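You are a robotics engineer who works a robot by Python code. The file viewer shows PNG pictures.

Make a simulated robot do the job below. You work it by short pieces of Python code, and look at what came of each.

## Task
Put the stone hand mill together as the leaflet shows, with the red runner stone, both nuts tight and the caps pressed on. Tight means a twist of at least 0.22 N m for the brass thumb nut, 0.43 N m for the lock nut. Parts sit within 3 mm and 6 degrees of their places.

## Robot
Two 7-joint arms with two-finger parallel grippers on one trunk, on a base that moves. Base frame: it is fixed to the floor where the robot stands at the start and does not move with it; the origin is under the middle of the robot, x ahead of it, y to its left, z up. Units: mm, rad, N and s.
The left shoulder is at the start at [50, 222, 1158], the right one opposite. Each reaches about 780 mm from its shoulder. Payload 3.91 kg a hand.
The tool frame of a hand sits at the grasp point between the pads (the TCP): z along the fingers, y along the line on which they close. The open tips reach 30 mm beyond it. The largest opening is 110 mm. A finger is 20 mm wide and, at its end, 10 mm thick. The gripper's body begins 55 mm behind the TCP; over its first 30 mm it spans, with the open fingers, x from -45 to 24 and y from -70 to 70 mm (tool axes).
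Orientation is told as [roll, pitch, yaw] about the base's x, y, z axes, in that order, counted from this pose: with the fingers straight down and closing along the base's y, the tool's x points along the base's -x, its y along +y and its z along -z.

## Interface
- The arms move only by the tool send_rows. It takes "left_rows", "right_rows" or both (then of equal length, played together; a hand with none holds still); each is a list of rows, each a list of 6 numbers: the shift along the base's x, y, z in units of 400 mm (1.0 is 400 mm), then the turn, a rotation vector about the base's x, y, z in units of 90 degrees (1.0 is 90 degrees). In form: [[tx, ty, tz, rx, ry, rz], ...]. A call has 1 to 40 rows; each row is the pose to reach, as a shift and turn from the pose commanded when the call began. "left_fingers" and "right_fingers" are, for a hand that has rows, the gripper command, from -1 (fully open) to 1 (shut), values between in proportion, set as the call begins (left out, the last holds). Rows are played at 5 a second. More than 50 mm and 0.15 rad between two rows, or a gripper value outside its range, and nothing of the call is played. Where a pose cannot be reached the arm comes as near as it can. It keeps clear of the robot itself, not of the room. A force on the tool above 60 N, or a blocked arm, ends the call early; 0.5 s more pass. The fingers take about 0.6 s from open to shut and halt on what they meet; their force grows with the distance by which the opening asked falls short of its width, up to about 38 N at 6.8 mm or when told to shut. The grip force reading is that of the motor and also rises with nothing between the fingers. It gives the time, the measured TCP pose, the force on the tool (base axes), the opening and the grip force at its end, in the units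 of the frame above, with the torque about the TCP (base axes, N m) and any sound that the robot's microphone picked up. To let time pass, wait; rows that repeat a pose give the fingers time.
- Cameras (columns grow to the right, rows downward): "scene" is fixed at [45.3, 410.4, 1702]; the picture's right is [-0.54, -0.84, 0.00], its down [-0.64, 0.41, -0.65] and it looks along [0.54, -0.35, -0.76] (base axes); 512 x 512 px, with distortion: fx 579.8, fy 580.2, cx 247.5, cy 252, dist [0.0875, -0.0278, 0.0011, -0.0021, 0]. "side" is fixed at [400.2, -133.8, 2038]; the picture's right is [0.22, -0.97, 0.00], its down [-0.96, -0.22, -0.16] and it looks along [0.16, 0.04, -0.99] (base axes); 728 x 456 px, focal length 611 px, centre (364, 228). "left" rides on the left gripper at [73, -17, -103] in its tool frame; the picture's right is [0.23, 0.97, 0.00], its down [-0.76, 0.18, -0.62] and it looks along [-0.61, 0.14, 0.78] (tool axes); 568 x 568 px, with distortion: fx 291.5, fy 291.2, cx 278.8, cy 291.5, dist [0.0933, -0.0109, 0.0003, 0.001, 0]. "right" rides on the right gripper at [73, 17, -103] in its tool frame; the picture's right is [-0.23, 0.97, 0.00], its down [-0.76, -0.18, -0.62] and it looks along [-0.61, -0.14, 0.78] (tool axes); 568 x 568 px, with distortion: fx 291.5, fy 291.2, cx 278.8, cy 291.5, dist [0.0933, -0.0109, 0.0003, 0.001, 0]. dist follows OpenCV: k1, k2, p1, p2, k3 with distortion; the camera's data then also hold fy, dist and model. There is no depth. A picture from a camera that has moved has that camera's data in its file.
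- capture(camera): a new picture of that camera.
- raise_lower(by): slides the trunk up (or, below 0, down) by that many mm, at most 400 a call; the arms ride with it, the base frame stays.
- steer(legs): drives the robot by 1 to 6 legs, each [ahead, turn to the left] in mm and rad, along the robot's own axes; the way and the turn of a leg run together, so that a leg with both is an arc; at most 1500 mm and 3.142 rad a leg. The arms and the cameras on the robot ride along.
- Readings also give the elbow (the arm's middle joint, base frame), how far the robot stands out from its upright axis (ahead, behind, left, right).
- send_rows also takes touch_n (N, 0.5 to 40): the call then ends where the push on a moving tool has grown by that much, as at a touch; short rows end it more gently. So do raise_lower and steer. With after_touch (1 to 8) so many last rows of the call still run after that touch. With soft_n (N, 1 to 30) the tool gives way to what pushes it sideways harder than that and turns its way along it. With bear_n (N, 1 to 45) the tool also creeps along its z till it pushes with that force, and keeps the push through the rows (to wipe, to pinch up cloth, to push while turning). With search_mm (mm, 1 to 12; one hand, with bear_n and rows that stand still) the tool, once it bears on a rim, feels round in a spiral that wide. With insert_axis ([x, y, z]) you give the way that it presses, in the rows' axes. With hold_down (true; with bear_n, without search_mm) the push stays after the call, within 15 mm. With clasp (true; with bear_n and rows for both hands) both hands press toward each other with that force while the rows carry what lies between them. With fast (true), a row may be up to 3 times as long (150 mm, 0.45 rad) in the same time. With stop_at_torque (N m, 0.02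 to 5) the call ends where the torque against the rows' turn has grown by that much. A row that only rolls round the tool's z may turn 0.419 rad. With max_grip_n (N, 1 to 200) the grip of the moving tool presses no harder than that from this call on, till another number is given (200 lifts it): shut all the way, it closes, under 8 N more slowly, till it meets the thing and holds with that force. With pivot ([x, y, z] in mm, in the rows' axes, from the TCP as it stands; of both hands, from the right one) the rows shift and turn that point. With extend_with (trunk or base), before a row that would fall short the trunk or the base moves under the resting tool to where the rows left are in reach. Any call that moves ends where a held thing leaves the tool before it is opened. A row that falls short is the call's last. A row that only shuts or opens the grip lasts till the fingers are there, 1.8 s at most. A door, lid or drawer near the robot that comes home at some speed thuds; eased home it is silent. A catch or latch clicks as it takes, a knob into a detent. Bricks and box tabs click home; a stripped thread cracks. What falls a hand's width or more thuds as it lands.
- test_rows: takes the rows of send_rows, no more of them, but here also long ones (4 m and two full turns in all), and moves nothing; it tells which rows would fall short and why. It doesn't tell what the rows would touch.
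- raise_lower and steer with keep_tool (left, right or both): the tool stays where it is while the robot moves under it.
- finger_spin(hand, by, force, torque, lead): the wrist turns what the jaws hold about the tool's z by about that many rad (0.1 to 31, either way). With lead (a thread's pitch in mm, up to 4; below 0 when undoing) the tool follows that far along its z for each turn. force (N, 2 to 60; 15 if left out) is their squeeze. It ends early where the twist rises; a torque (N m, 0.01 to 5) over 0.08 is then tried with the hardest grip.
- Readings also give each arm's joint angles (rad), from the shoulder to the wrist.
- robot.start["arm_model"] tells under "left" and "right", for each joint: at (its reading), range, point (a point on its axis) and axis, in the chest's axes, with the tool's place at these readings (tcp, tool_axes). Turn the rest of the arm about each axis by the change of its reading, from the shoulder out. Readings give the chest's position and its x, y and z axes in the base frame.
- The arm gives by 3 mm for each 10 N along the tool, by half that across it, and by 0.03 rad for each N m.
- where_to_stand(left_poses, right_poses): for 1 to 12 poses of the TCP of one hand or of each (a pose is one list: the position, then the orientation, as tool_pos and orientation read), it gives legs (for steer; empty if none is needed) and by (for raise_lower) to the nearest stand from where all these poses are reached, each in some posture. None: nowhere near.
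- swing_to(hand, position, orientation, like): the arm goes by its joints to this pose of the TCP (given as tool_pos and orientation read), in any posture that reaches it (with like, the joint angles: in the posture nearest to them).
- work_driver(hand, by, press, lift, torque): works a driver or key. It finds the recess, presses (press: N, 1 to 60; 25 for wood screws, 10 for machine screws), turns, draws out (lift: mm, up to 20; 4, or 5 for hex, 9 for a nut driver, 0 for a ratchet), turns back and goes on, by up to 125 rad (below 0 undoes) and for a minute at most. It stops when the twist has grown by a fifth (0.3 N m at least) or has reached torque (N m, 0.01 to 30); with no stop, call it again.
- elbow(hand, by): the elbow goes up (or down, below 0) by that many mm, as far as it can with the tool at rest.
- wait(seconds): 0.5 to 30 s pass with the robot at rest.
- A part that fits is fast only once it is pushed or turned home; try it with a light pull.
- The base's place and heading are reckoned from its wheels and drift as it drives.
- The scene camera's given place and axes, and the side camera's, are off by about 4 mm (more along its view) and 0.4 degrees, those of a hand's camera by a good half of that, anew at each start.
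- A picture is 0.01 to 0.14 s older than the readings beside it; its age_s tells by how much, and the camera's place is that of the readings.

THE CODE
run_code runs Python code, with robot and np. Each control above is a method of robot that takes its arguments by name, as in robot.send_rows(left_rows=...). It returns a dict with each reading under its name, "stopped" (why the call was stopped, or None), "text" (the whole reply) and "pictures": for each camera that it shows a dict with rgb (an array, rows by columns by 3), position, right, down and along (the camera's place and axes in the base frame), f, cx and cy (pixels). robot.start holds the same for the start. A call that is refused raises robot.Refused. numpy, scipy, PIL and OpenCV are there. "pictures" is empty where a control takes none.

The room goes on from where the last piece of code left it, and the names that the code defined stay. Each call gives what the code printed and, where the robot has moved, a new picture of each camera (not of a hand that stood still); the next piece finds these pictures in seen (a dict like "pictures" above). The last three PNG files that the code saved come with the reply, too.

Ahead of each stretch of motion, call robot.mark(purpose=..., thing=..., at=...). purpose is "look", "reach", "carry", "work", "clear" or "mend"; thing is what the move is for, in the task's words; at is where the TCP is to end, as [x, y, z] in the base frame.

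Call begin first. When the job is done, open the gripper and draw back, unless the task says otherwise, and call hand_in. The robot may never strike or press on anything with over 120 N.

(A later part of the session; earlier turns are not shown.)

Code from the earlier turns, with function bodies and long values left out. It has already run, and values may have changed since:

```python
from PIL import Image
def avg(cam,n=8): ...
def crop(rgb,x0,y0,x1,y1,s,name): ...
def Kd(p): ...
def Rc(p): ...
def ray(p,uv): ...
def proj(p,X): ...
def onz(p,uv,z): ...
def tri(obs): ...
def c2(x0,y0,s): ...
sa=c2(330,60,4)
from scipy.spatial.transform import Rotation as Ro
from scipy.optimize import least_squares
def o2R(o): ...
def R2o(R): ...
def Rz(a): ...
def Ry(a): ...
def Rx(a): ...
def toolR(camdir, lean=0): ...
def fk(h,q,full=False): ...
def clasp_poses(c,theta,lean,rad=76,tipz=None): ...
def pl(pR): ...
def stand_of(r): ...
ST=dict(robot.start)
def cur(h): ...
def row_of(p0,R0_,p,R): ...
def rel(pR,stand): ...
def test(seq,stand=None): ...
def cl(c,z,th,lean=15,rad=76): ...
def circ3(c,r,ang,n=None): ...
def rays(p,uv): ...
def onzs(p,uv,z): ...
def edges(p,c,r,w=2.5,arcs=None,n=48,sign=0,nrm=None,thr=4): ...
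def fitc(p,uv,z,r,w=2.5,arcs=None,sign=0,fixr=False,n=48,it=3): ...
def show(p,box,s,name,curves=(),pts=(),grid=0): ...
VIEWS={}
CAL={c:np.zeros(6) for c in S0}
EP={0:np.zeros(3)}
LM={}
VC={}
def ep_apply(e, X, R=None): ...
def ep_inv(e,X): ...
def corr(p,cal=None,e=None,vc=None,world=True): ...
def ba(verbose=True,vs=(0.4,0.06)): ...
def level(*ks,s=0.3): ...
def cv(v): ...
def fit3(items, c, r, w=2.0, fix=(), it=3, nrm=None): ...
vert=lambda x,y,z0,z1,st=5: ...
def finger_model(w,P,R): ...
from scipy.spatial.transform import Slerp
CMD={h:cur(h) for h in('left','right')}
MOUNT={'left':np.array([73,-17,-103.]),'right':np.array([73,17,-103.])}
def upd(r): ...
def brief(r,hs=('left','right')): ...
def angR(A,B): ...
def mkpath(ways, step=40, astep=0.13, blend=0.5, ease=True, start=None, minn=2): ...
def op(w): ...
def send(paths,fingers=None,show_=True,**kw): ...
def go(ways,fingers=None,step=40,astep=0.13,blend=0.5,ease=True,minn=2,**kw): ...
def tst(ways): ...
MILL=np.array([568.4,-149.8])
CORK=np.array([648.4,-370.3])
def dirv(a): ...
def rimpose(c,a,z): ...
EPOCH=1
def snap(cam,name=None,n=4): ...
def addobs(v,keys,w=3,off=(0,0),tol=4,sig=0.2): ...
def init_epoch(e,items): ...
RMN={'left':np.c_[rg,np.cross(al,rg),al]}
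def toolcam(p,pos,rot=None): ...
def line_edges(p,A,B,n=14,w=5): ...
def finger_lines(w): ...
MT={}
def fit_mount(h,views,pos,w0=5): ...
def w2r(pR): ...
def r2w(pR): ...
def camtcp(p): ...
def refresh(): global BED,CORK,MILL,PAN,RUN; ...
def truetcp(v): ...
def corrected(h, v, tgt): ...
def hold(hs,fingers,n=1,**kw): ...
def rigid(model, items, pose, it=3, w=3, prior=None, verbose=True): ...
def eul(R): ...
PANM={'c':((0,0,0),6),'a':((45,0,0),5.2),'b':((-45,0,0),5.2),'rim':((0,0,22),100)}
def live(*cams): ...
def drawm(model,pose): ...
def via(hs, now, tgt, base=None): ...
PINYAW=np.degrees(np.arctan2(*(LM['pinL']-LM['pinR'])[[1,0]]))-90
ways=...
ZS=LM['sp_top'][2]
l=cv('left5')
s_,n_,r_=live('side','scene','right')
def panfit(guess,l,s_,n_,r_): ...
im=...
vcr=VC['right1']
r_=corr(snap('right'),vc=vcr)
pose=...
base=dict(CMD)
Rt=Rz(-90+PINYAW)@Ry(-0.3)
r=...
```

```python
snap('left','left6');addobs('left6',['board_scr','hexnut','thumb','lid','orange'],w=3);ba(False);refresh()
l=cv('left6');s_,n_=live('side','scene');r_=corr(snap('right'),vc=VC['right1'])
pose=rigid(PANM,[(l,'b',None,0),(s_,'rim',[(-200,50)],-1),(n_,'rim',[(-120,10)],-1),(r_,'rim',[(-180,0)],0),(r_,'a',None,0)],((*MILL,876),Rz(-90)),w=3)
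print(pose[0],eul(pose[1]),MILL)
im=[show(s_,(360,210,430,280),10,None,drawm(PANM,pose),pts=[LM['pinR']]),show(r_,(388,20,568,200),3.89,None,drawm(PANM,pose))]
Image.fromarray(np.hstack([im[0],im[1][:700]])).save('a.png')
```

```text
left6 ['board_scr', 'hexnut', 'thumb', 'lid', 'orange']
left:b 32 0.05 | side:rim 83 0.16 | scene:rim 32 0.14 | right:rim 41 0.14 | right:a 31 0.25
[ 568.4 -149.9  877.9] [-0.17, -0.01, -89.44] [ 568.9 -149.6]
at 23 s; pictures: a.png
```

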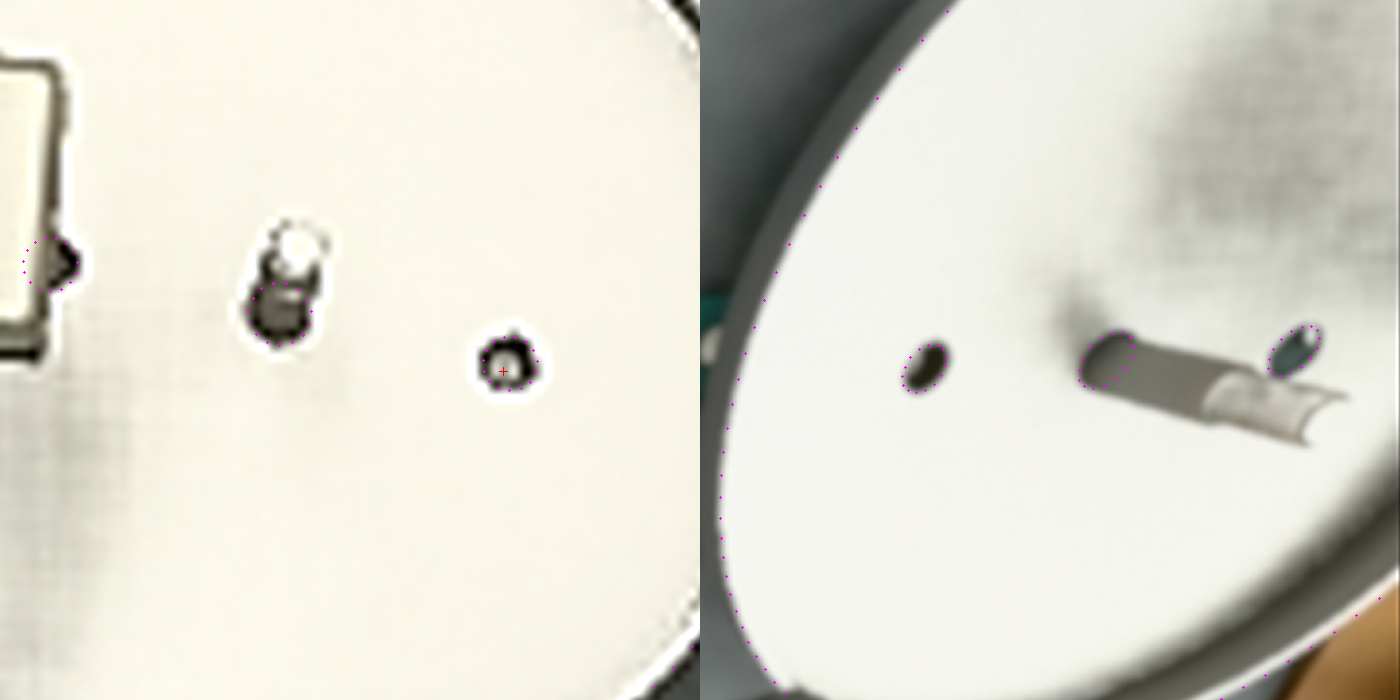

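```python
base=dict(CMD);Rt=Rz(-89.9)
tx=(MILL[0]+0.4,MILL[1])
r=go([via(['left'],pose,((*tx,872),Rt),base),via(['left'],pose,((*tx,839),Rt),base)],step=8,touch_n=3,blend=0.2)
print(r['text'])
```

```text
t 25.9 stopped: stopped in row 7 (left hand): the force on the tool changed by as much as was asked; the commanded pose now lies on the row's line, as far along as the tool got
  left [566.0, -46.5, 875.2] [-0.017, 0.007, 0.117] F [0.8, -0.5, -3.1] T [0.3, 0.01, 0.05] open 2.2 37.9 q [1.457, 0.85, -1.733, 1.812, -1.689, 1.342, -2.283]
  left joints allow a turn about the tool's z of : [0.698, -5.236]
  stopped in row 7 (left hand) : the force on the tool changed by as much as was asked; the commanded pose now lies on the row's line, as far along as the tool got
t: 25.9
left_tool_pos: [566.0, -46.5, 875.2]
left_orientation: [-0.017, 0.007, 0.117]
left_ft_force: [0.8, -0.5, -3.1]
left_ft_torque: [0.3, 0.01, 0.05]
left_opening: 2.2
left_gripper_force: 37.9
left_joint angles: [1.457, 0.85, -1.733, 1.812, -1.689, 1.342, -2.283]
left_elbow: [345.1, 131.4, 1130.8]
right_tool_pos: [601.7, -361.9, 1137.2]
right_orientation: [-0.001, 0.0, 0.242]
right_ft_force: [-0.2, 0.9, 0.3]
right_ft_torque: [0.03, -0.04, -0.01]
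right_opening: 109.9
right_gripper_force: 0.0
right_joint angles: [1.812, 0.555, -1.295, 1.794, -1.265, 1.909, -1.82]
right_elbow: [579.3, -627.8, 1227.7]
left joints allow a turn about the tool's z of: [0.698, -5.236]
trunk travel left (down, up): [-401.0, 81.0]
robot x, y, heading: [198.0, -350.0, 0.242]
stands out: [479.0, 293.0, 499.0, 428.0]
chest position: [197.7, -350.7, 1159.3]
chest axes: [[0.9712, 0.2384, -0.0002], [-0.2384, 0.9712, 0.0], [0.0002, 0.0, 1.0]]
stopped in row 7 (left hand): the force on the tool changed by as much as was asked; the commanded pose now lies on the row's line, as far along as the tool got
at 26 s; pictures: scene, left, side
```

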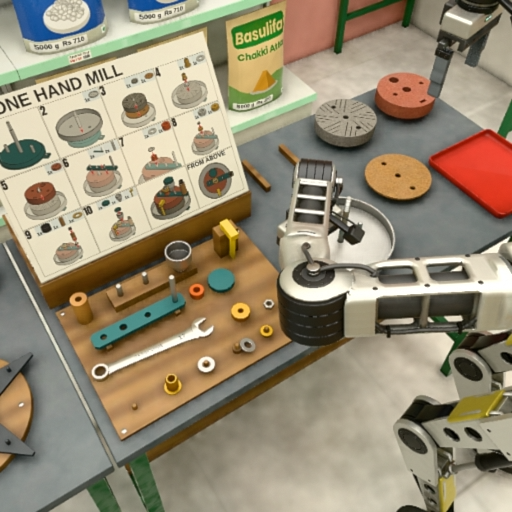

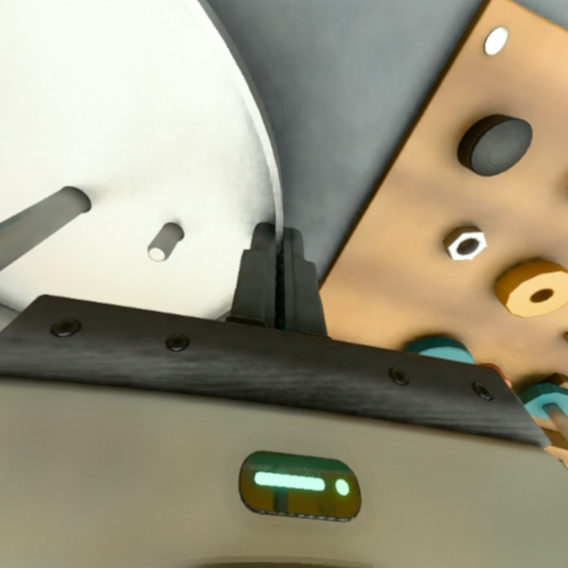

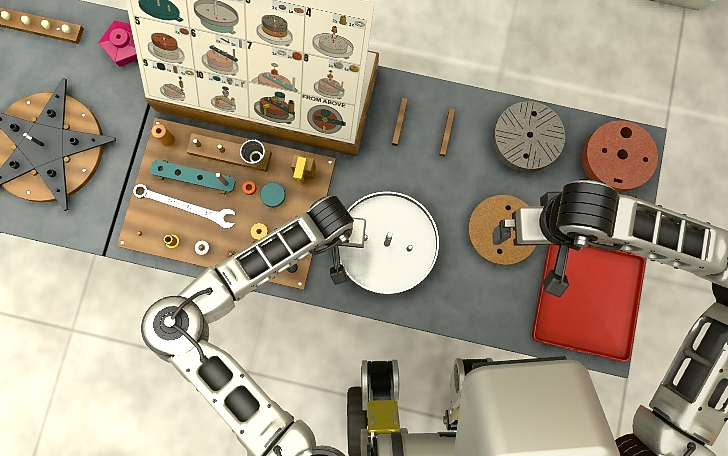

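```python
si=cv('side0')
for u in [sa(880,718),sa(900,706),sa(862,850),sa(812,1105),sa(1255,790)]: print('tray',onz(si,u,838))
s_,n_=live('side','scene');l=corr(snap('left'))
P_,R_=truetcp(l)
def box(c,h):
    cs=[]
    for i in range(3):
        for a in(-1,1):
            for b in(-1,1):
                t_=np.linspace(-1,1,8);X=np.zeros((8,3));X[:,i]=t_;X[:,(i+1)%3]=a;X[:,(i+2)%3]=b;cs.append(np.array(c)+X*h)
    return cs
cb=[b@Rc(l)+l['position'] for b in box((0,0,-15),(13,13,13))]
body=[b@R_.T+P_ for b in box((-10.5,0,-70),(34.5,70,15))]
Image.fromarray(np.hstack([show(s_,(290,190,390,290),7,None,cb+body,pts=[l['position']]),show(n_,(290,170,390,270),7,None,cb+body,pts=[l['position']])])).save('a.png')
def clw(c,zc,th,lean=13,w=40,gap=0,r=70):
    # world poses; zc = height of the inner tip corners
    out={}
    for h,a in(('left',90+th),('right',-90+th)):
        R=toolR(a+180,lean);corner=np.array([c[0],c[1],zc])+dirv(a)*(np.sqrt(r*r-w*w/4)+gap)
        out[h]=(corner-R@np.array([10,0,30.]),R)
    return out
def W(d): return {h:w2r(v) for h,v in d.items()}
for ln in(8,10,13):
    print(ln,tst([W(clw(CORK,960,-15,ln,gap=30)),W(clw(CORK,834,-15,ln)),W(clw(CORK,975,-15,ln)),W(clw(MILL,975,30,ln)),W(clw(MILL,975,75,ln)),W(clw(MILL,853,75,ln))]))
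```

```text
tray [ 649.4 -463.5  838. ]
tray [ 657.5 -472.1  838. ]
tray [ 582.8 -466.4  838. ]
tray [ 455.6 -464.6  838. ]
tray [ 655.4 -650.8  838. ]
8 every row is in reach
10 every row is in reach
13 every row is in reach
at 26 s; pictures: scene, side, a.png
```

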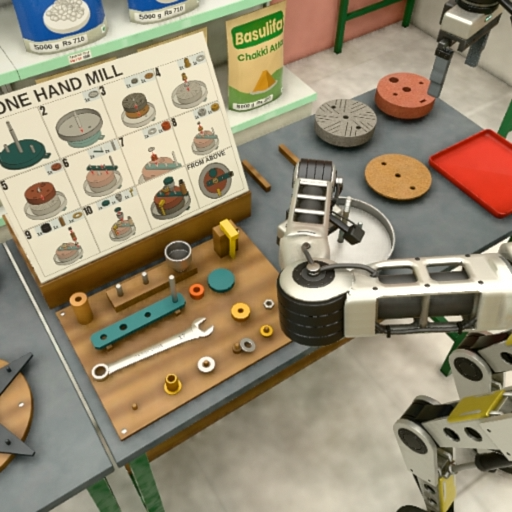

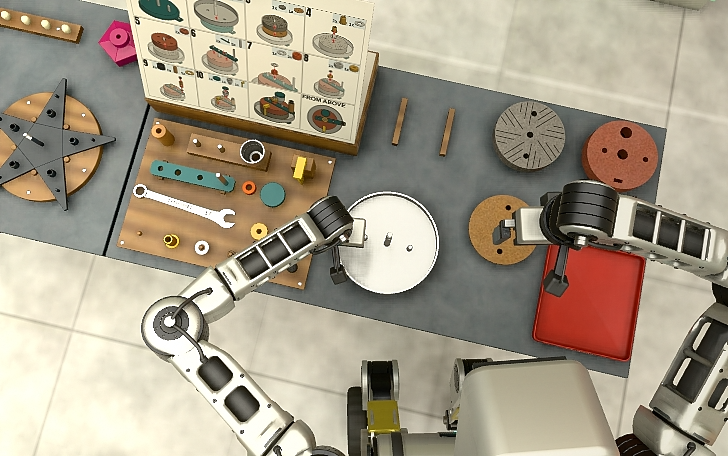

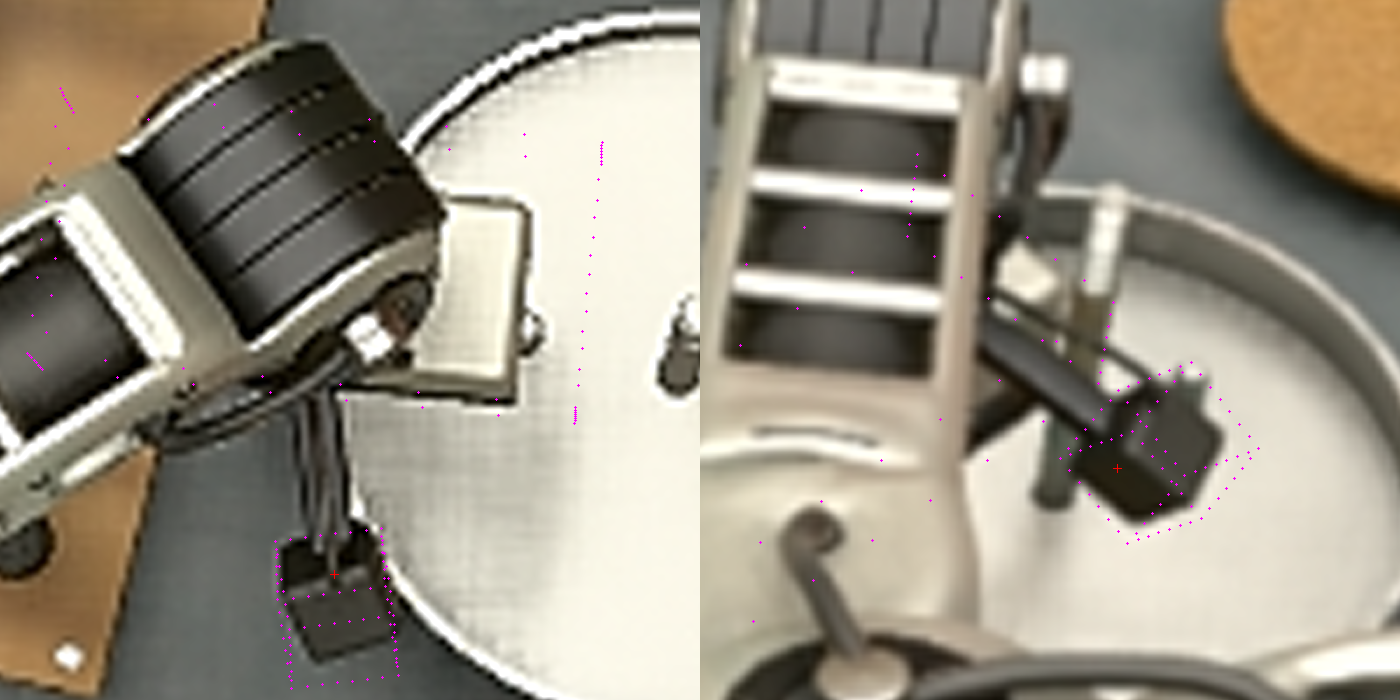

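```python
robot.mark(purpose='clear',thing='pan',at=(CMD['left'][0]+[0,0,60]).tolist())
r=hold(['left'],{'left':op(26)},show_=False)
TH=-32;LN=14
hov=W(clw(CORK,866,TH,LN,gap=8))
cl_,cr_=CMD['left'],CMD['right']
up=(cl_[0]+[0,0,45],cl_[1])
hi=W(clw(CORK,965,TH,LN,gap=22))
def mix(a,b,t): return (a[0]*(1-t)+b[0]*t,Slerp([0,1],Ro.from_matrix([a[1],b[1]]))([t]).as_matrix()[0])
r=go([{'left':up}],step=25,show_=False,ease=False)
m1=mix(up,hi['left'],0.2);m1=(np.array([635,-70,1000.]),m1[1])
m2=mix(up,hi['left'],0.6);m2=(np.array([700,-180,1005.]),m2[1])
ways=[{'left':m1,'right':mix(cr_,hi['right'],0.3)},{'left':m2,'right':mix(cr_,hi['right'],0.7)},hi,hov]
print(tst(ways))
robot.mark(purpose='reach',thing='cork mat',at=W(clw(CORK,836,TH,LN))['right'][0].tolist())
r=go(ways,{'left':op(40),'right':op(40)})
```

```text
every row is in reach
t 32.3 stopped: None
  left [706.2, -289.5, 891.1] [0.0, 0.243, 1.008] F [-0.6, -0.8, -0.3] T [0.0, 0.04, -0.04] open 39.8 0.0 q [1.422, -0.091, -1.618, 0.766, -1.403, 1.431, -1.543]
  right [612.4, -443.6, 890.5] [0.0, 0.248, -2.135] F [0.2, 0.4, -0.2] T [0.01, -0.01, -0.01] open 39.6 0.1 q [1.491, 1.04, -1.792, 2.168, -1.874, 1.129, 0.422]
  left joints allow a turn about the tool's z of : [1.396, -4.538]
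  right joints allow a turn about the tool's z of : [2.618, -3.491]
at 32 s; pictures: scene, right, left, side
```

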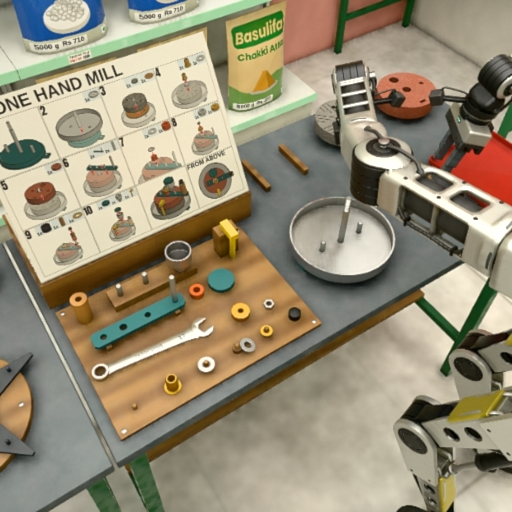

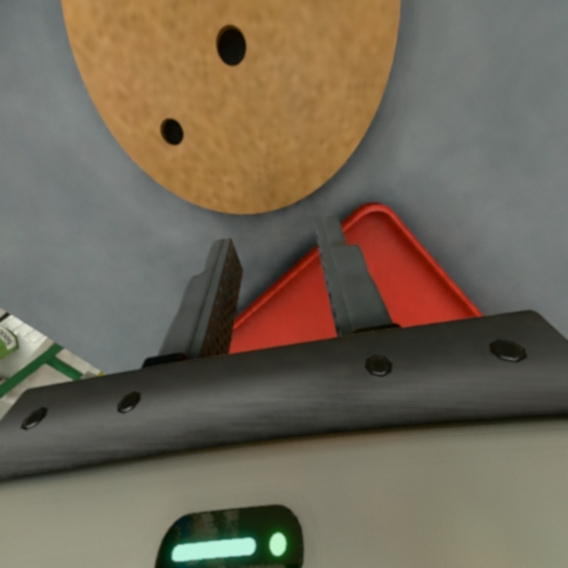

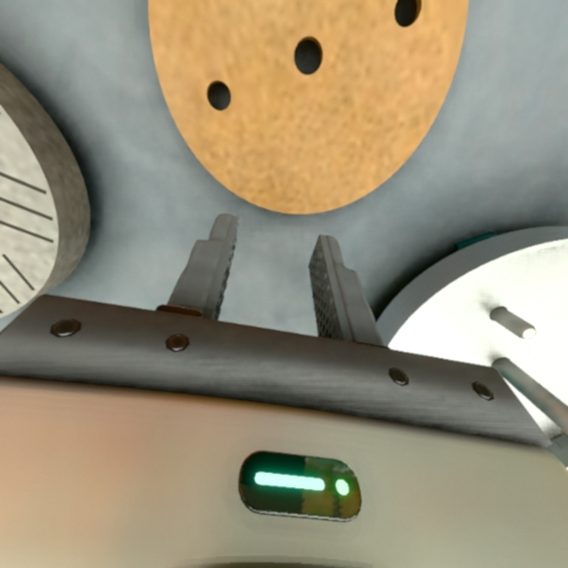

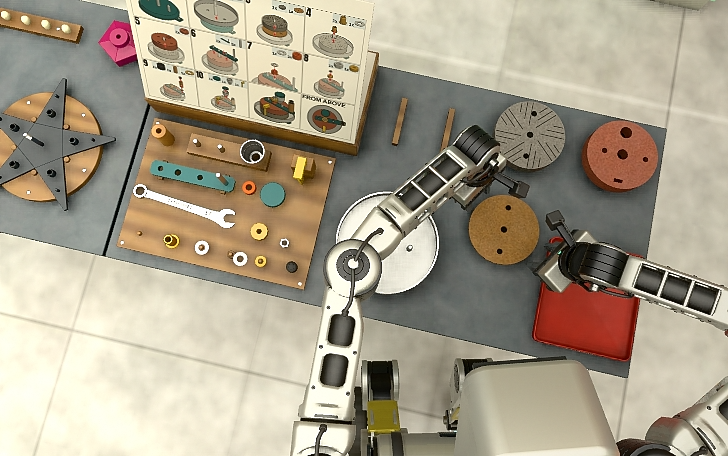

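```python
snap('left','left7');snap('right','right7')
addobs('left7',['cork_c','cork_far','pinR'],w=5,tol=8);addobs('right7',['cork_c','cork_near'],w=5,tol=8)
ba();refresh()
CORKM={'c':((0,0,0),6),'a':((45,0,0),5.2),'b':((-45,0,0),5.2),'rim':((0,0,0),70)}
l,r_=cv('left7'),cv('right7');s_,=live('side')
cp=(LM['cork_c'],np.eye(3));print(cp[0])
for p,its in((l,[('c',None),('a',None),('rim',[(-30,150)])]),(r_,[('c',None),('b',None),('rim',[(150,330)])])):
    q=rigid(CORKM,[(p,n,a,0) for n,a in its],cp,prior=[30,30,30,.1,.1,10]);print(p['cam'],q[0]-cp[0],eul(q[1]))
for h in('left','right'):
    v=h+'7';print(h,'true-cmd',truetcp(v)[0]-r2w(CMD[h])[0],'camtcp-cmd',camtcp(VIEWS[v])[0]-CMD[h][0],'read-cmd',VIEWS[v]['tcp']-CMD[h][0],'rot',np.degrees(Ro.from_matrix(truetcp(v)[1]@r2w(CMD[h])[1].T).as_rotvec()).round(2).tolist())
tg=clw(CORK,LM['cork_c'][2]-4.5,TH,LN,gap=2)
tr=[np.array([[x,-465,z] for x in range(560,650,2)]) for z in(838,)]
im=[show(r_,(100,0,450,350),2,None,drawm(CORKM,cp)+finger_model(40,*truetcp('right7'))+tr),show(l,(130,0,480,350),2,None,drawm(CORKM,cp)+finger_model(40,*truetcp('left7')))]
Image.fromarray(np.hstack(im)).save('a.png')
for u in[(362,206),(300,258),(240,313),(385,204),(430,262)]: print([onz(r_,u,z).round(1).tolist() for z in(835,840,845)])
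```

```text
left7 ['cork_c', 'cork_far', 'pinR']
right7 ['cork_c', 'cork_near']
side0 35 rms 0.07 max 0.29 sp_top []
scene0 28 rms 0.07 max 0.16 pin2 []
right0 12 rms 0.07 max 0.18 axletop [0.01, 0.26, 0.39, -0.04, -0.03, 0.04]
left0 13 rms 0.06 max 0.20 board_scr4 [0.2, -0.39, -0.21, 0.07, 0.02, 0.03]
left1 18 rms 0.06 max 0.17 lid [-0.11, -0.18, 0.17, 0.01, -0.03, -0.06]
right1 15 rms 0.06 max 0.10 bed_c [-0.22, -0.27, -0.24, 0.03, 0.01, -0.04]
scene1 6 rms 0.06 max 0.11 board_scr4 []
left2 5 rms 0.05 max 0.10 pan_c [-0.14, 0.17, 0.04, -0.01, -0.0, 0.0]
left3 3 rms 0.04 max 0.07 pan_near [-0.32, 0.02, 0.13, -0.0, -0.03, 0.02]
left5 10 rms 0.04 max 0.10 board_scr [-0.28, 0.49, 0.34, -0.07, -0.02, -0.03]
left6 5 rms 0.06 max 0.14 lid [0.14, 0.17, -0.48, -0.01, 0.0, 0.05]
left7 3 rms 0.04 max 0.06 pinR [0.64, -0.21, -0.02, 0.01, 0.04, -0.01]
right7 2 rms 0.02 max 0.03 cork_c [0.26, -0.04, -0.05, 0.0, 0.01, 0.01]
side [1.61, -2.9, 1.32, -0.26, 0.29, 0.01]
scene [-0.1, 2.35, 8.13, -0.43, 0.47, 0.2]
left [3.17, 1.62, -1.78, -0.06, -0.25, 0.16]
right [1.25, -1.22, 5.6, 0.06, -0.12, 0.14]
epoch 1 [-13.22, -4.59, 0.22]
[ 647.8 -369.5  839.1]
left:c 32 0.03 | left:a 32 0.04 | left:rim 60 0.05
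left [ 0.  -0.  -0.1] [-0.01, -0.01, -0.17]
right:c 31 0.06 | right:b 32 0.05 | right:rim 58 0.06
right [-0.   0.1 -0.4] [0.02, 0.01, -0.37]
left true-cmd [-3.4 -1.5 -2.1] camtcp-cmd [-1.7 -2.5 -0.6] read-cmd [-3.4 -1.9 -1.6] rot [-0.07, -0.06, -0.11]
right true-cmd [ 4.  -0.2 -2.5] camtcp-cmd [ 1.9  0.3 -1.5] read-cmd [ 0.9 -0.2 -2.2] rot [0.07, -0.15, -0.22]
[[647.5, -463.0, 835.0], [647.3, -461.7, 840.0], [647.0, -460.4, 845.0]]
[[603.2, -461.0, 835.0], [604.3, -459.7, 840.0], [605.4, -458.5, 845.0]]
[[548.4, -461.1, 835.0], [551.2, -459.8, 840.0], [553.9, -458.6, 845.0]]
[[656.6, -470.7, 835.0], [656.1, -469.2, 840.0], [655.6, -467.7, 845.0]]
[[654.7, -514.9, 835.0], [654.3, -512.1, 840.0], [653.8, -509.3, 845.0]]
at 32 s; pictures: a.png
```

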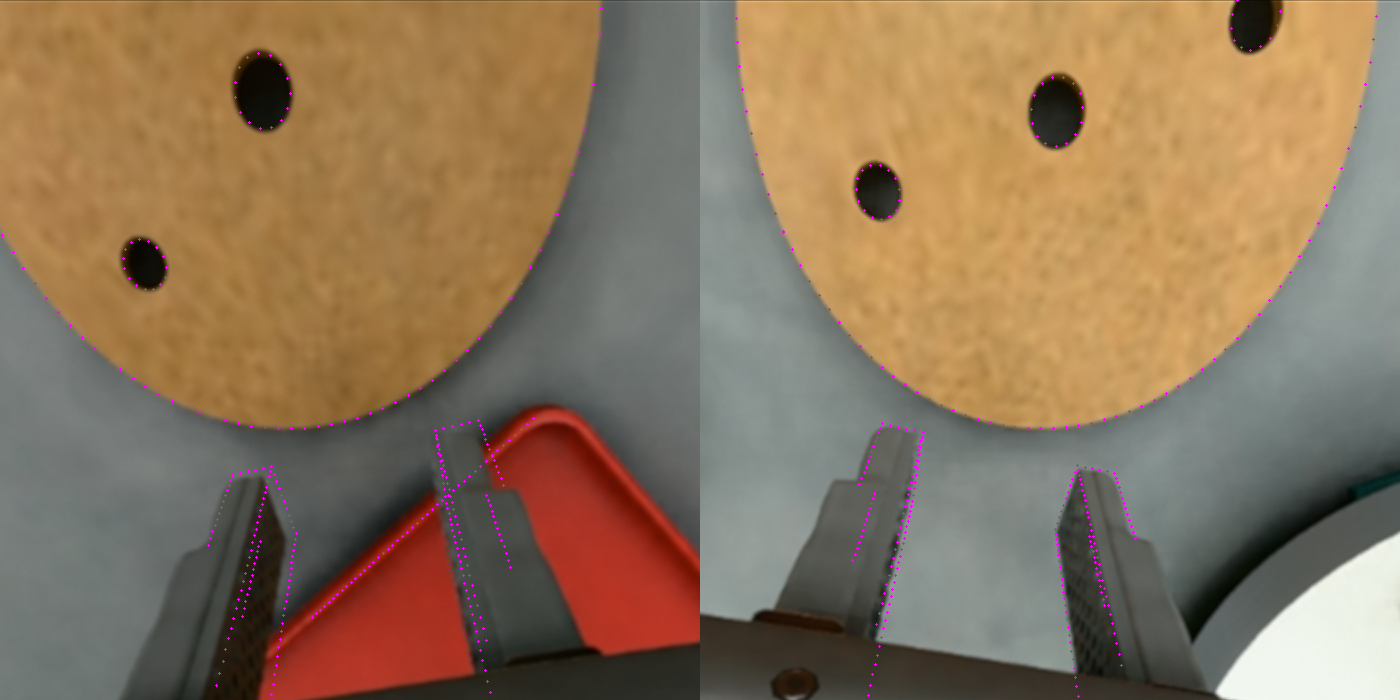

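```python
def fit_mount2(h,vs,pos):
    x=np.r_[pos,1.0]
    for it in range(3):
        E=[]
        for v in vs:
            p=VIEWS[v];q=toolcam(p,x[:3]);w=p.get('open',110)
            for j,(A_,B_) in enumerate(finger_lines(w+x[3])):
                e=line_edges(q,A_,B_,w=4 if it==0 else 3)
                if len(e)>6: E.append((w,j,rays(q,e)))
        def f(x):
            o=[]
            for w,j,v in E:
                A_,B_=finger_lines(w+x[3])[j];n=np.cross(A_-x[:3],B_-x[:3]);n/=np.linalg.norm(n);o.append(v@n*291)
            return np.concatenate(o)
        s=least_squares(f,x,loss='cauchy',f_scale=0.5);x=s.x
    print(h,x.round(2).tolist(),RMN[h].T@(x[:3]-MOUNT[h]),CAL[h][:3]);return x[:3]
MT['left']=fit_mount2('left',['left0','left1','left2','left7'],MOUNT['left']+RMN['left']@CAL['left'][:3])
MT['right']=fit_mount2('right',['right0','right1','right7'],MOUNT['right']+RMN['right']@CAL['right'][:3])
for h in MT: MT[h]=0.5*MT[h]+0.5*(MOUNT[h]+RMN[h]@CAL[h][:3])
TH=-37;WC=36
def cor2(vs,d): return {h:corrected(h,vs[h],d[h]) for h in d}
vs={'left':'left7','right':'right7'}
zc=LM['cork_c'][2]-4
def cg(z,gl,gr): return cor2(vs,{'left':clw(CORK,z,TH,LN,WC,gl)['left'],'right':clw(CORK,z,TH,LN,WC,gr)['right']})
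print(tst([cg(zc+14,3,1.5),cg(zc,2,1.2)]))
r=go([cg(zc+14,3,1.5)],{'left':op(WC),'right':op(WC)},show_=False)
r=go([cg(zc,2,1.2)],touch_n=3)
```

```text
left [74.2, -14.9, -105.71, 1.52] [ 2.3  1.1 -2.6] [ 3.2  1.6 -1.8]
right [70.86, 18.14, -98.45, 2.0] [ 1.6 -1.4  4.7] [ 1.3 -1.2  5.6]
every row is in reach
t 34.4 stopped: None
  left [714.8, -294.6, 863.2] [0.0, 0.245, 0.923] F [0.4, -0.6, 0.2] T [0.01, -0.01, 0.0] open 36.2 0.0 q [1.368, -0.211, -1.628, 0.529, -1.412, 1.429, -1.744]
  right [606.0, -434.8, 864.1] [0.002, 0.246, -2.219] F [-0.8, 1.1, 0.3] T [0.0, -0.01, 0.02] open 35.6 0.1 q [1.417, 0.991, -1.813, 2.161, -1.995, 1.105, 0.585]
  left joints allow a turn about the tool's z of : [1.222, -4.712]
  right joints allow a turn about the tool's z of : [2.443, -3.84]
at 34 s; pictures: scene, right, left, side
```

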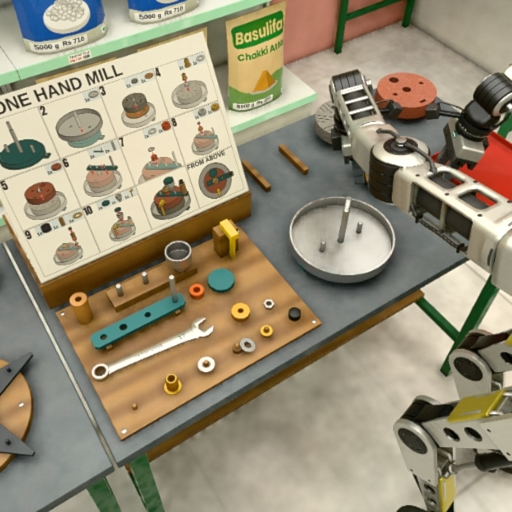

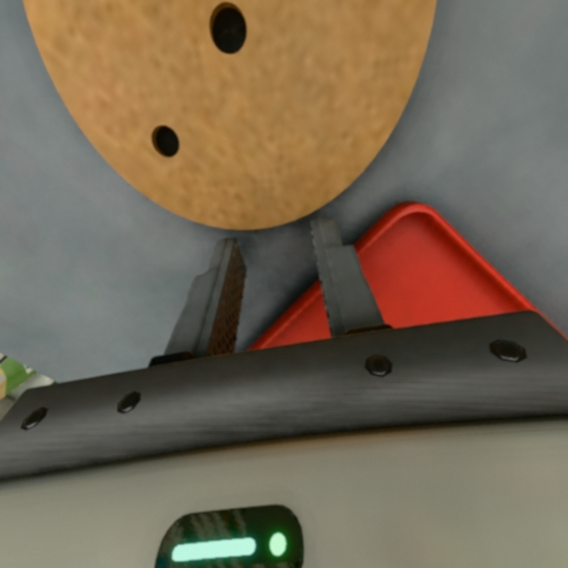

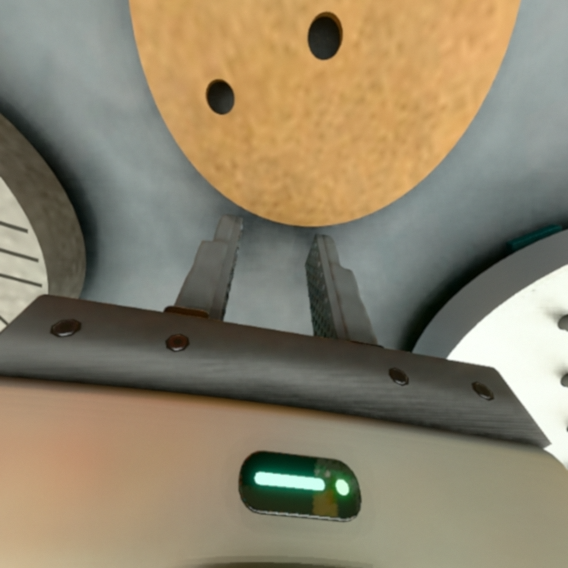

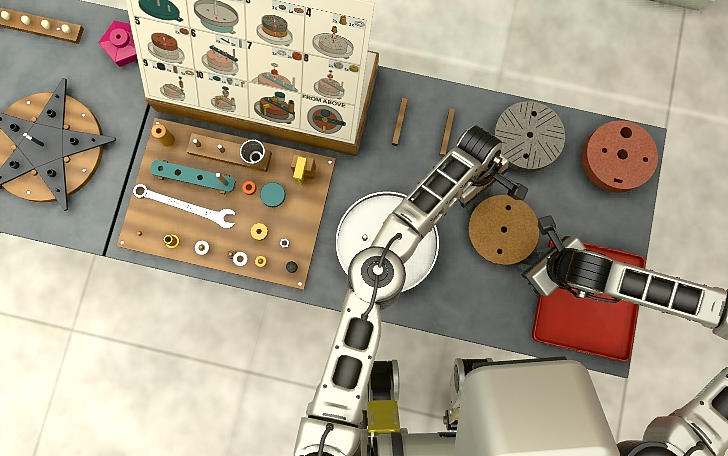

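```python
def tips_vs(h,model,its,guess,w,name=None,prior=(30,30,30,.1,.1,10)):
    p=corr(snap(h,name));q=rigid(model,[(p,n,a,0) for n,a in its],guess,prior=list(prior),w=5)
    P_,R_=truetcp(p);o=[]
    for sg in(1,-1):
        c=P_+R_@np.array([10,sg*w/2,30])-q[0];o.append((round(float(np.hypot(*c[:2])),1),round(float(c[2]),1)))
    print(h,'obj',q[0],eul(q[1]),'corners (radius, height):',o);return p,q
cp=(LM['cork_c'],np.eye(3))
l,_=tips_vs('left',CORKM,[('c',None),('a',None),('rim',[(-30,130)])],cp,WC)
r_,_=tips_vs('right',CORKM,[('c',None),('b',None),('rim',[(150,320)])],cp,WC)
im=[show(r_,(170,150,400,380),3,None,drawm(CORKM,cp)+finger_model(WC,*truetcp(r_))),show(l,(160,150,390,380),3,None,drawm(CORKM,cp)+finger_model(WC,*truetcp(l)))]
Image.fromarray(np.hstack(im)).save('a.png')
```

```text
left:c 28 0.05 | left:a 32 0.07 | left:rim 53 0.06
left obj [ 647.7 -369.8  838.7] [0.01, 0.02, -0.22] corners (radius, height): [(73.5, -2.3), (74.2, -2.3)]
right:c 29 0.04 | right:b 32 0.05 | right:rim 54 0.07
right obj [ 647.1 -368.7  839.1] [0.01, 0.0, -0.25] corners (radius, height): [(72.7, -1.8), (73.4, -1.9)]
at 34 s; pictures: a.png
```

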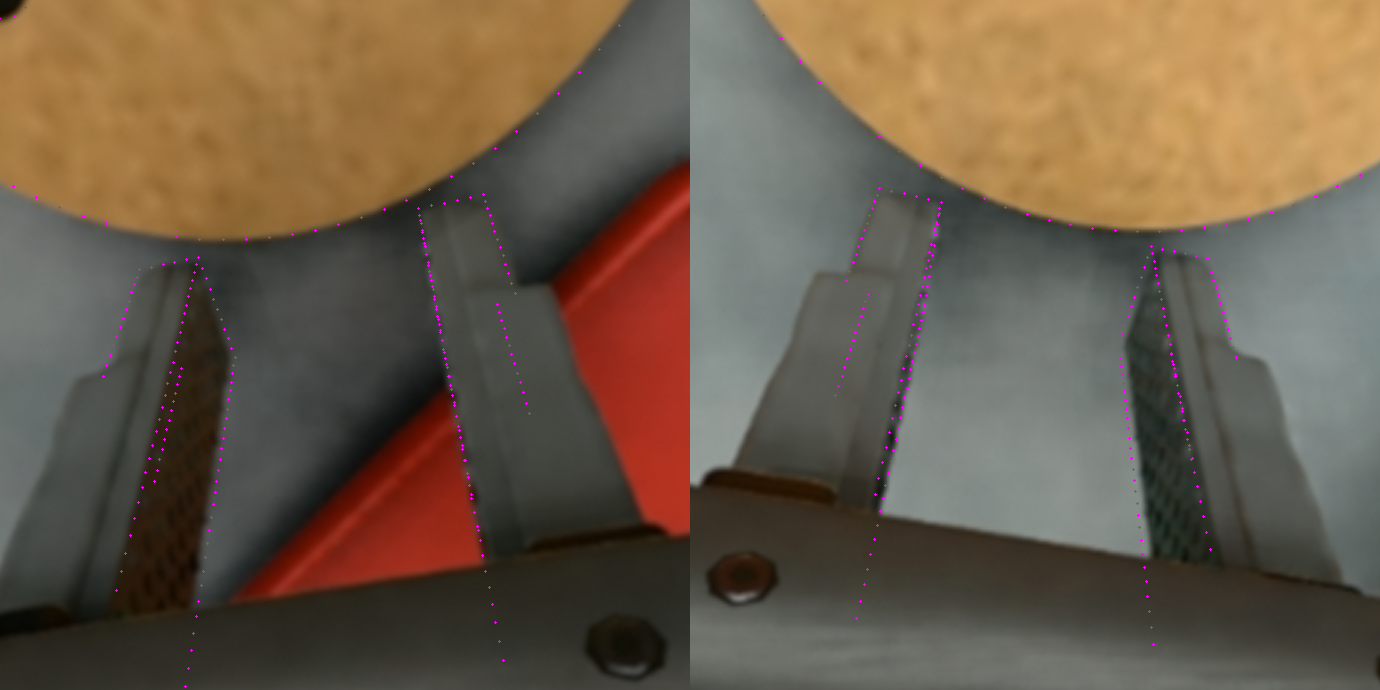

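```python
def shift(d):
    return {h:(CMD[h][0]+Rz(-EP[EPOCH][2])@np.array(v,float),CMD[h][1]) for h,v in d.items()}
r=go([shift({'left':-3.4*dirv(90+TH)+[0,0,-2.2],'right':-2.6*dirv(-90+TH)+[0,0,-2.6]})],minn=1,ease=False)
def piv(cw): return (ep_inv(EP[EPOCH],np.array(cw,float))-CMD['right'][0]).tolist()
z=[[0]*6]*4
r=upd(robot.send_rows(left_rows=z,right_rows=z,clasp=True,bear_n=8,pivot=piv(LM['cork_c'])))
brief(r)
```

```text
t 34.9 stopped: None
  left [712.8, -296.8, 861.3] [0.0, 0.245, 0.923] F [0.5, 0.5, -0.8] T [-0.01, 0.01, -0.01] open 36.2 0.0 q [1.365, -0.211, -1.632, 0.539, -1.415, 1.424, -1.735]
  right [607.9, -432.8, 860.6] [0.0, 0.246, -2.219] F [0.7, -0.5, 0.5] T [0.0, -0.02, -0.02] open 35.6 0.0 q [1.412, 0.983, -1.815, 2.149, -1.998, 1.1, 0.583]
  left joints allow a turn about the tool's z of : [1.222, -4.712]
  right joints allow a turn about the tool's z of : [2.443, -3.84]
t 35.9 stopped: None
  left [710.1, -297.7, 860.6] [-0.002, 0.237, 0.924] F [4.4, 6.6, 0.1] T [0.15, -0.12, -0.06] open 36.2 0.1 q [1.367, -0.192, -1.637, 0.59, -1.424, 1.415, -1.7]
  right [610.3, -429.4, 860.6] [0.0, 0.233, -2.218] F [-4.9, -5.6, 0.7] T [-0.12, 0.1, 0.06] open 35.7 0.6 q [1.41, 0.963, -1.812, 2.129, -1.984, 1.108, 0.579]
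  left_mean force : [2.58, 3.89, 0.08]
  right_mean force : [-2.93, -3.9, 0.73]
  left joints allow a turn about the tool's z of : [1.222, -4.712]
  right joints allow a turn about the tool's z of : [2.443, -3.84]
at 36 s; pictures: scene, right, left, side
```

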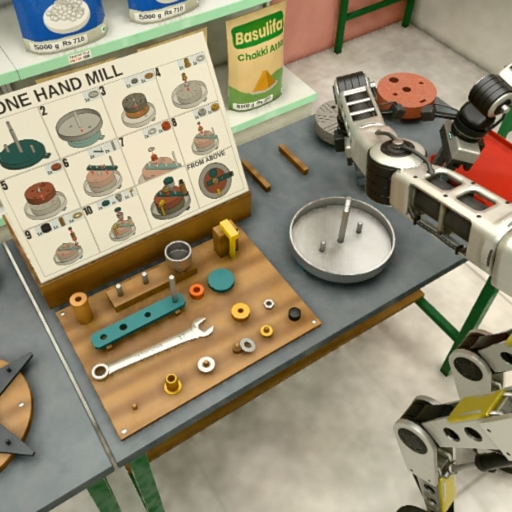

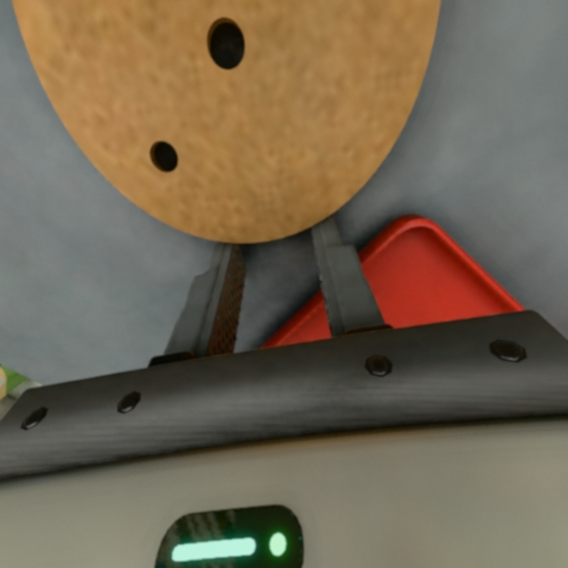

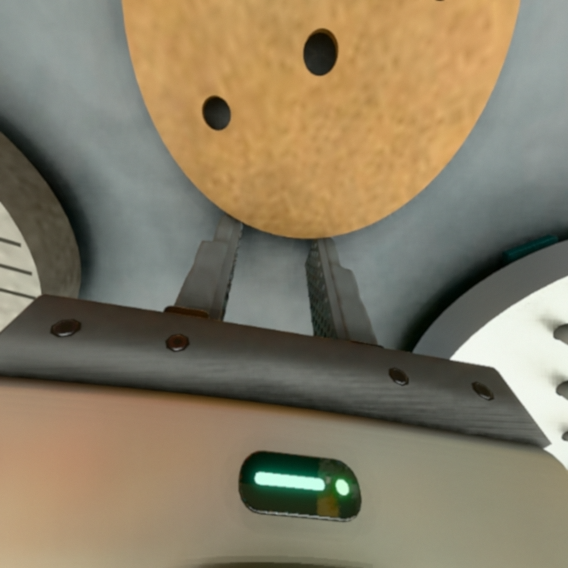

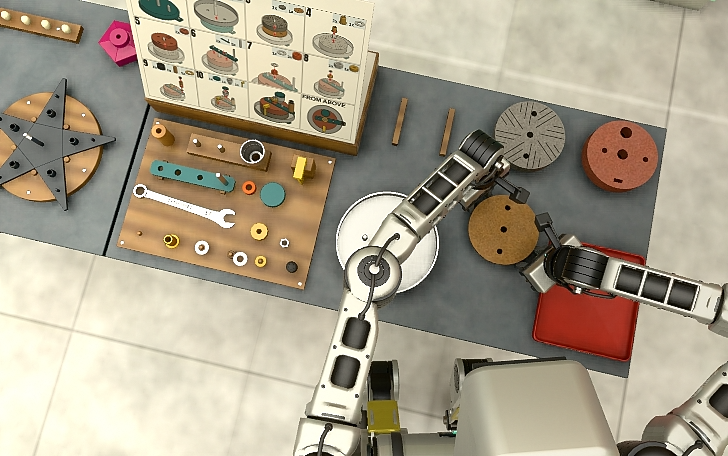

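```python
def resync(hs=('left','right')):
    for h in hs: CMD[h]=(np.array(ST[h+'_tool_pos'],float),CMD[h][1])
def crows(now,ways,step=30,astep=0.1,blend=0.5,ease=True,minn=2):
    path=mkpath([{'o':w} for w in ways],step,astep,blend,ease,start={'o':(np.array(now[0],float),now[1])},minn=minn)['o']
    a=w2r(now);return [row_of(*a,*w2r(q)) for q in path],path
def ccarry(now,ways,F,step=30,astep=0.1,blend=0.5,ease=True,minn=2,clasp=True,**kw):
    rows,path=crows(now,ways,step,astep,blend,ease,minn)
    pv=(ep_inv(EP[EPOCH],np.array(now[0],float))-np.array(ST['right_tool_pos'])).tolist()
    if clasp: kw.update(clasp=True,bear_n=F)
    r=robot.send_rows(left_rows=rows,right_rows=rows,pivot=pv,**kw)
    CMD.update(via(['left','right'],now,path[-1]));upd(r);resync();brief(r);return r
resync()
robot.mark(purpose='carry',thing='cork mat',at=W(clw(MILL,853,TH+90,LN,WC))['right'][0].tolist())
OBJ=(LM['cork_c'].copy(),np.eye(3))
r=ccarry(OBJ,[(OBJ[0]+[0,0,40],OBJ[1])],9,step=18)
OBJ=(OBJ[0]+[0,0,40],OBJ[1])
```

```text
t 37.1 stopped: None
  left [710.5, -298.1, 900.5] [-0.001, 0.232, 0.923] F [4.7, 6.9, -1.0] T [0.21, -0.1, -0.05] open 36.1 0.5 q [1.438, -0.155, -1.613, 0.677, -1.405, 1.47, -1.642]
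  right [611.3, -430.1, 899.3] [0.0, 0.232, -2.218] F [-4.5, -7.3, 0.2] T [-0.18, 0.12, 0.04] open 35.7 0.3 q [1.485, 0.988, -1.754, 2.175, -1.881, 1.19, 0.56]
  left joints allow a turn about the tool's z of : [1.222, -4.712]
  right joints allow a turn about the tool's z of : [2.443, -3.665]
at 37 s; pictures: scene, right, left, side
```

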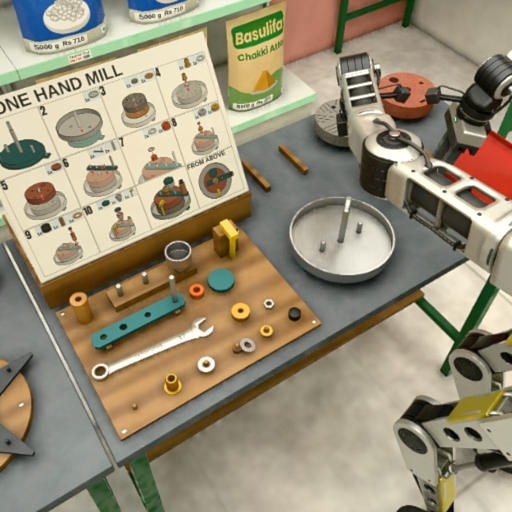

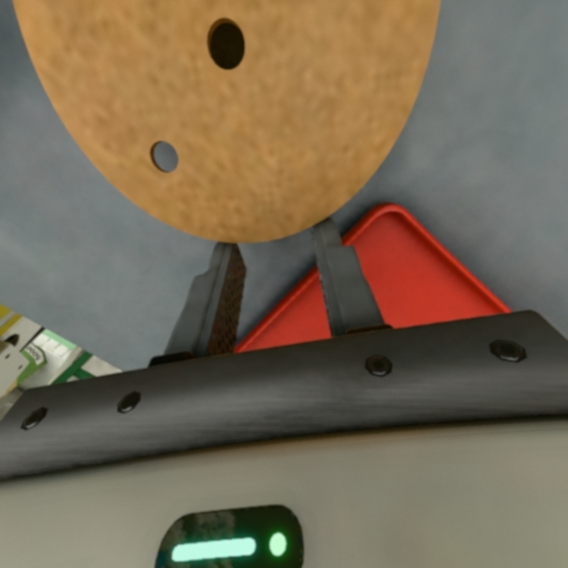

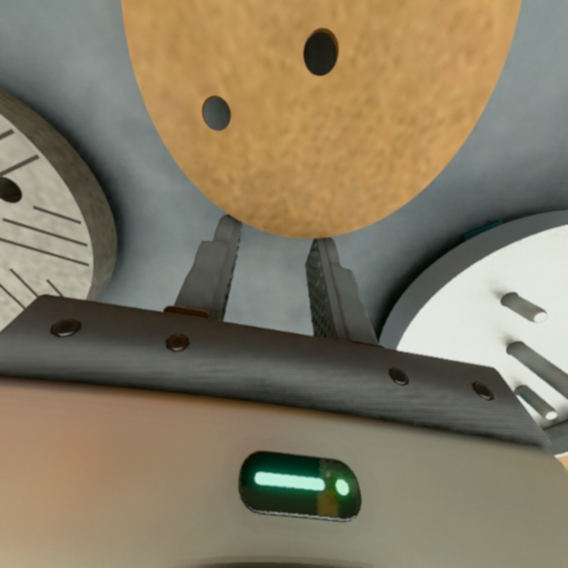

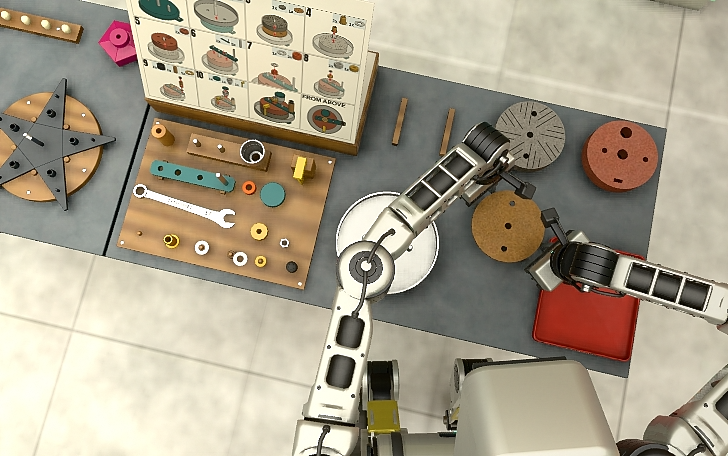

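```python
l,r_,s_=live('left','right','side')
OBJ=rigid(CORKM,[(l,'c',None,0),(l,'a',None,0),(l,'rim',[(-30,130)],0),(r_,'c',None,0),(r_,'b',None,0),(r_,'rim',[(150,320)],0),(s_,'c',None,0),(s_,'b',None,0),(s_,'a',None,0),(s_,'rim',[(80,220)],0)],OBJ)
print(OBJ[0],eul(OBJ[1]));ZS=LM['sp_top'][2];print(MILL,ZS)
ways=[((645,-360,945),Rz(5)),((630,-320,984),Rz(22)),((600,-235,986),Rz(58)),((574,-165,984),Rz(85)),((*MILL,ZS+13),Rz(90))]
print(tst([via(['left','right'],OBJ,w) for w in ways+[((*MILL,860),Rz(90))]]))
r=ccarry(OBJ,ways,9,step=26,astep=0.1)
OBJ=(np.array(ways[-1][0]),ways[-1][1])
```

```text
left:c 10 0.82 | left:a 32 0.29 | left:rim 45 0.24 | right:c 9 0.83 | right:b 30 0.34 | right:rim 44 0.17 | side:c 32 0.31 | side:b 32 0.46 | side:a 32 0.14 | side:rim 46 0.20
[ 647.7 -368.5  881.9] [-1.52, -1.14, 2.0]
[ 568.5 -149.1] 957.2406904822149
every row is in reach
t 41.4 stopped: None
  left [532.6, -93.7, 988.8] [0.034, 0.237, 2.47] F [-0.3, -0.5, -0.8] T [0.0, -0.01, 0.0] open 36.0 0.1 q [1.623, 1.007, -1.576, 2.145, -1.545, 1.351, 0.225]
  right [641.2, -192.4, 987.5] [-0.038, 0.256, -0.696] F [0.1, 0.3, 0.4] T [0.0, 0.01, 0.01] open 35.6 0.0 q [1.564, 0.093, -1.513, 1.169, -1.353, 1.546, -1.127]
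  left joints allow a turn about the tool's z of : [3.142, -2.793]
  right joints allow a turn about the tool's z of : [4.189, -1.745]
at 41 s; pictures: scene, right, left, side
```

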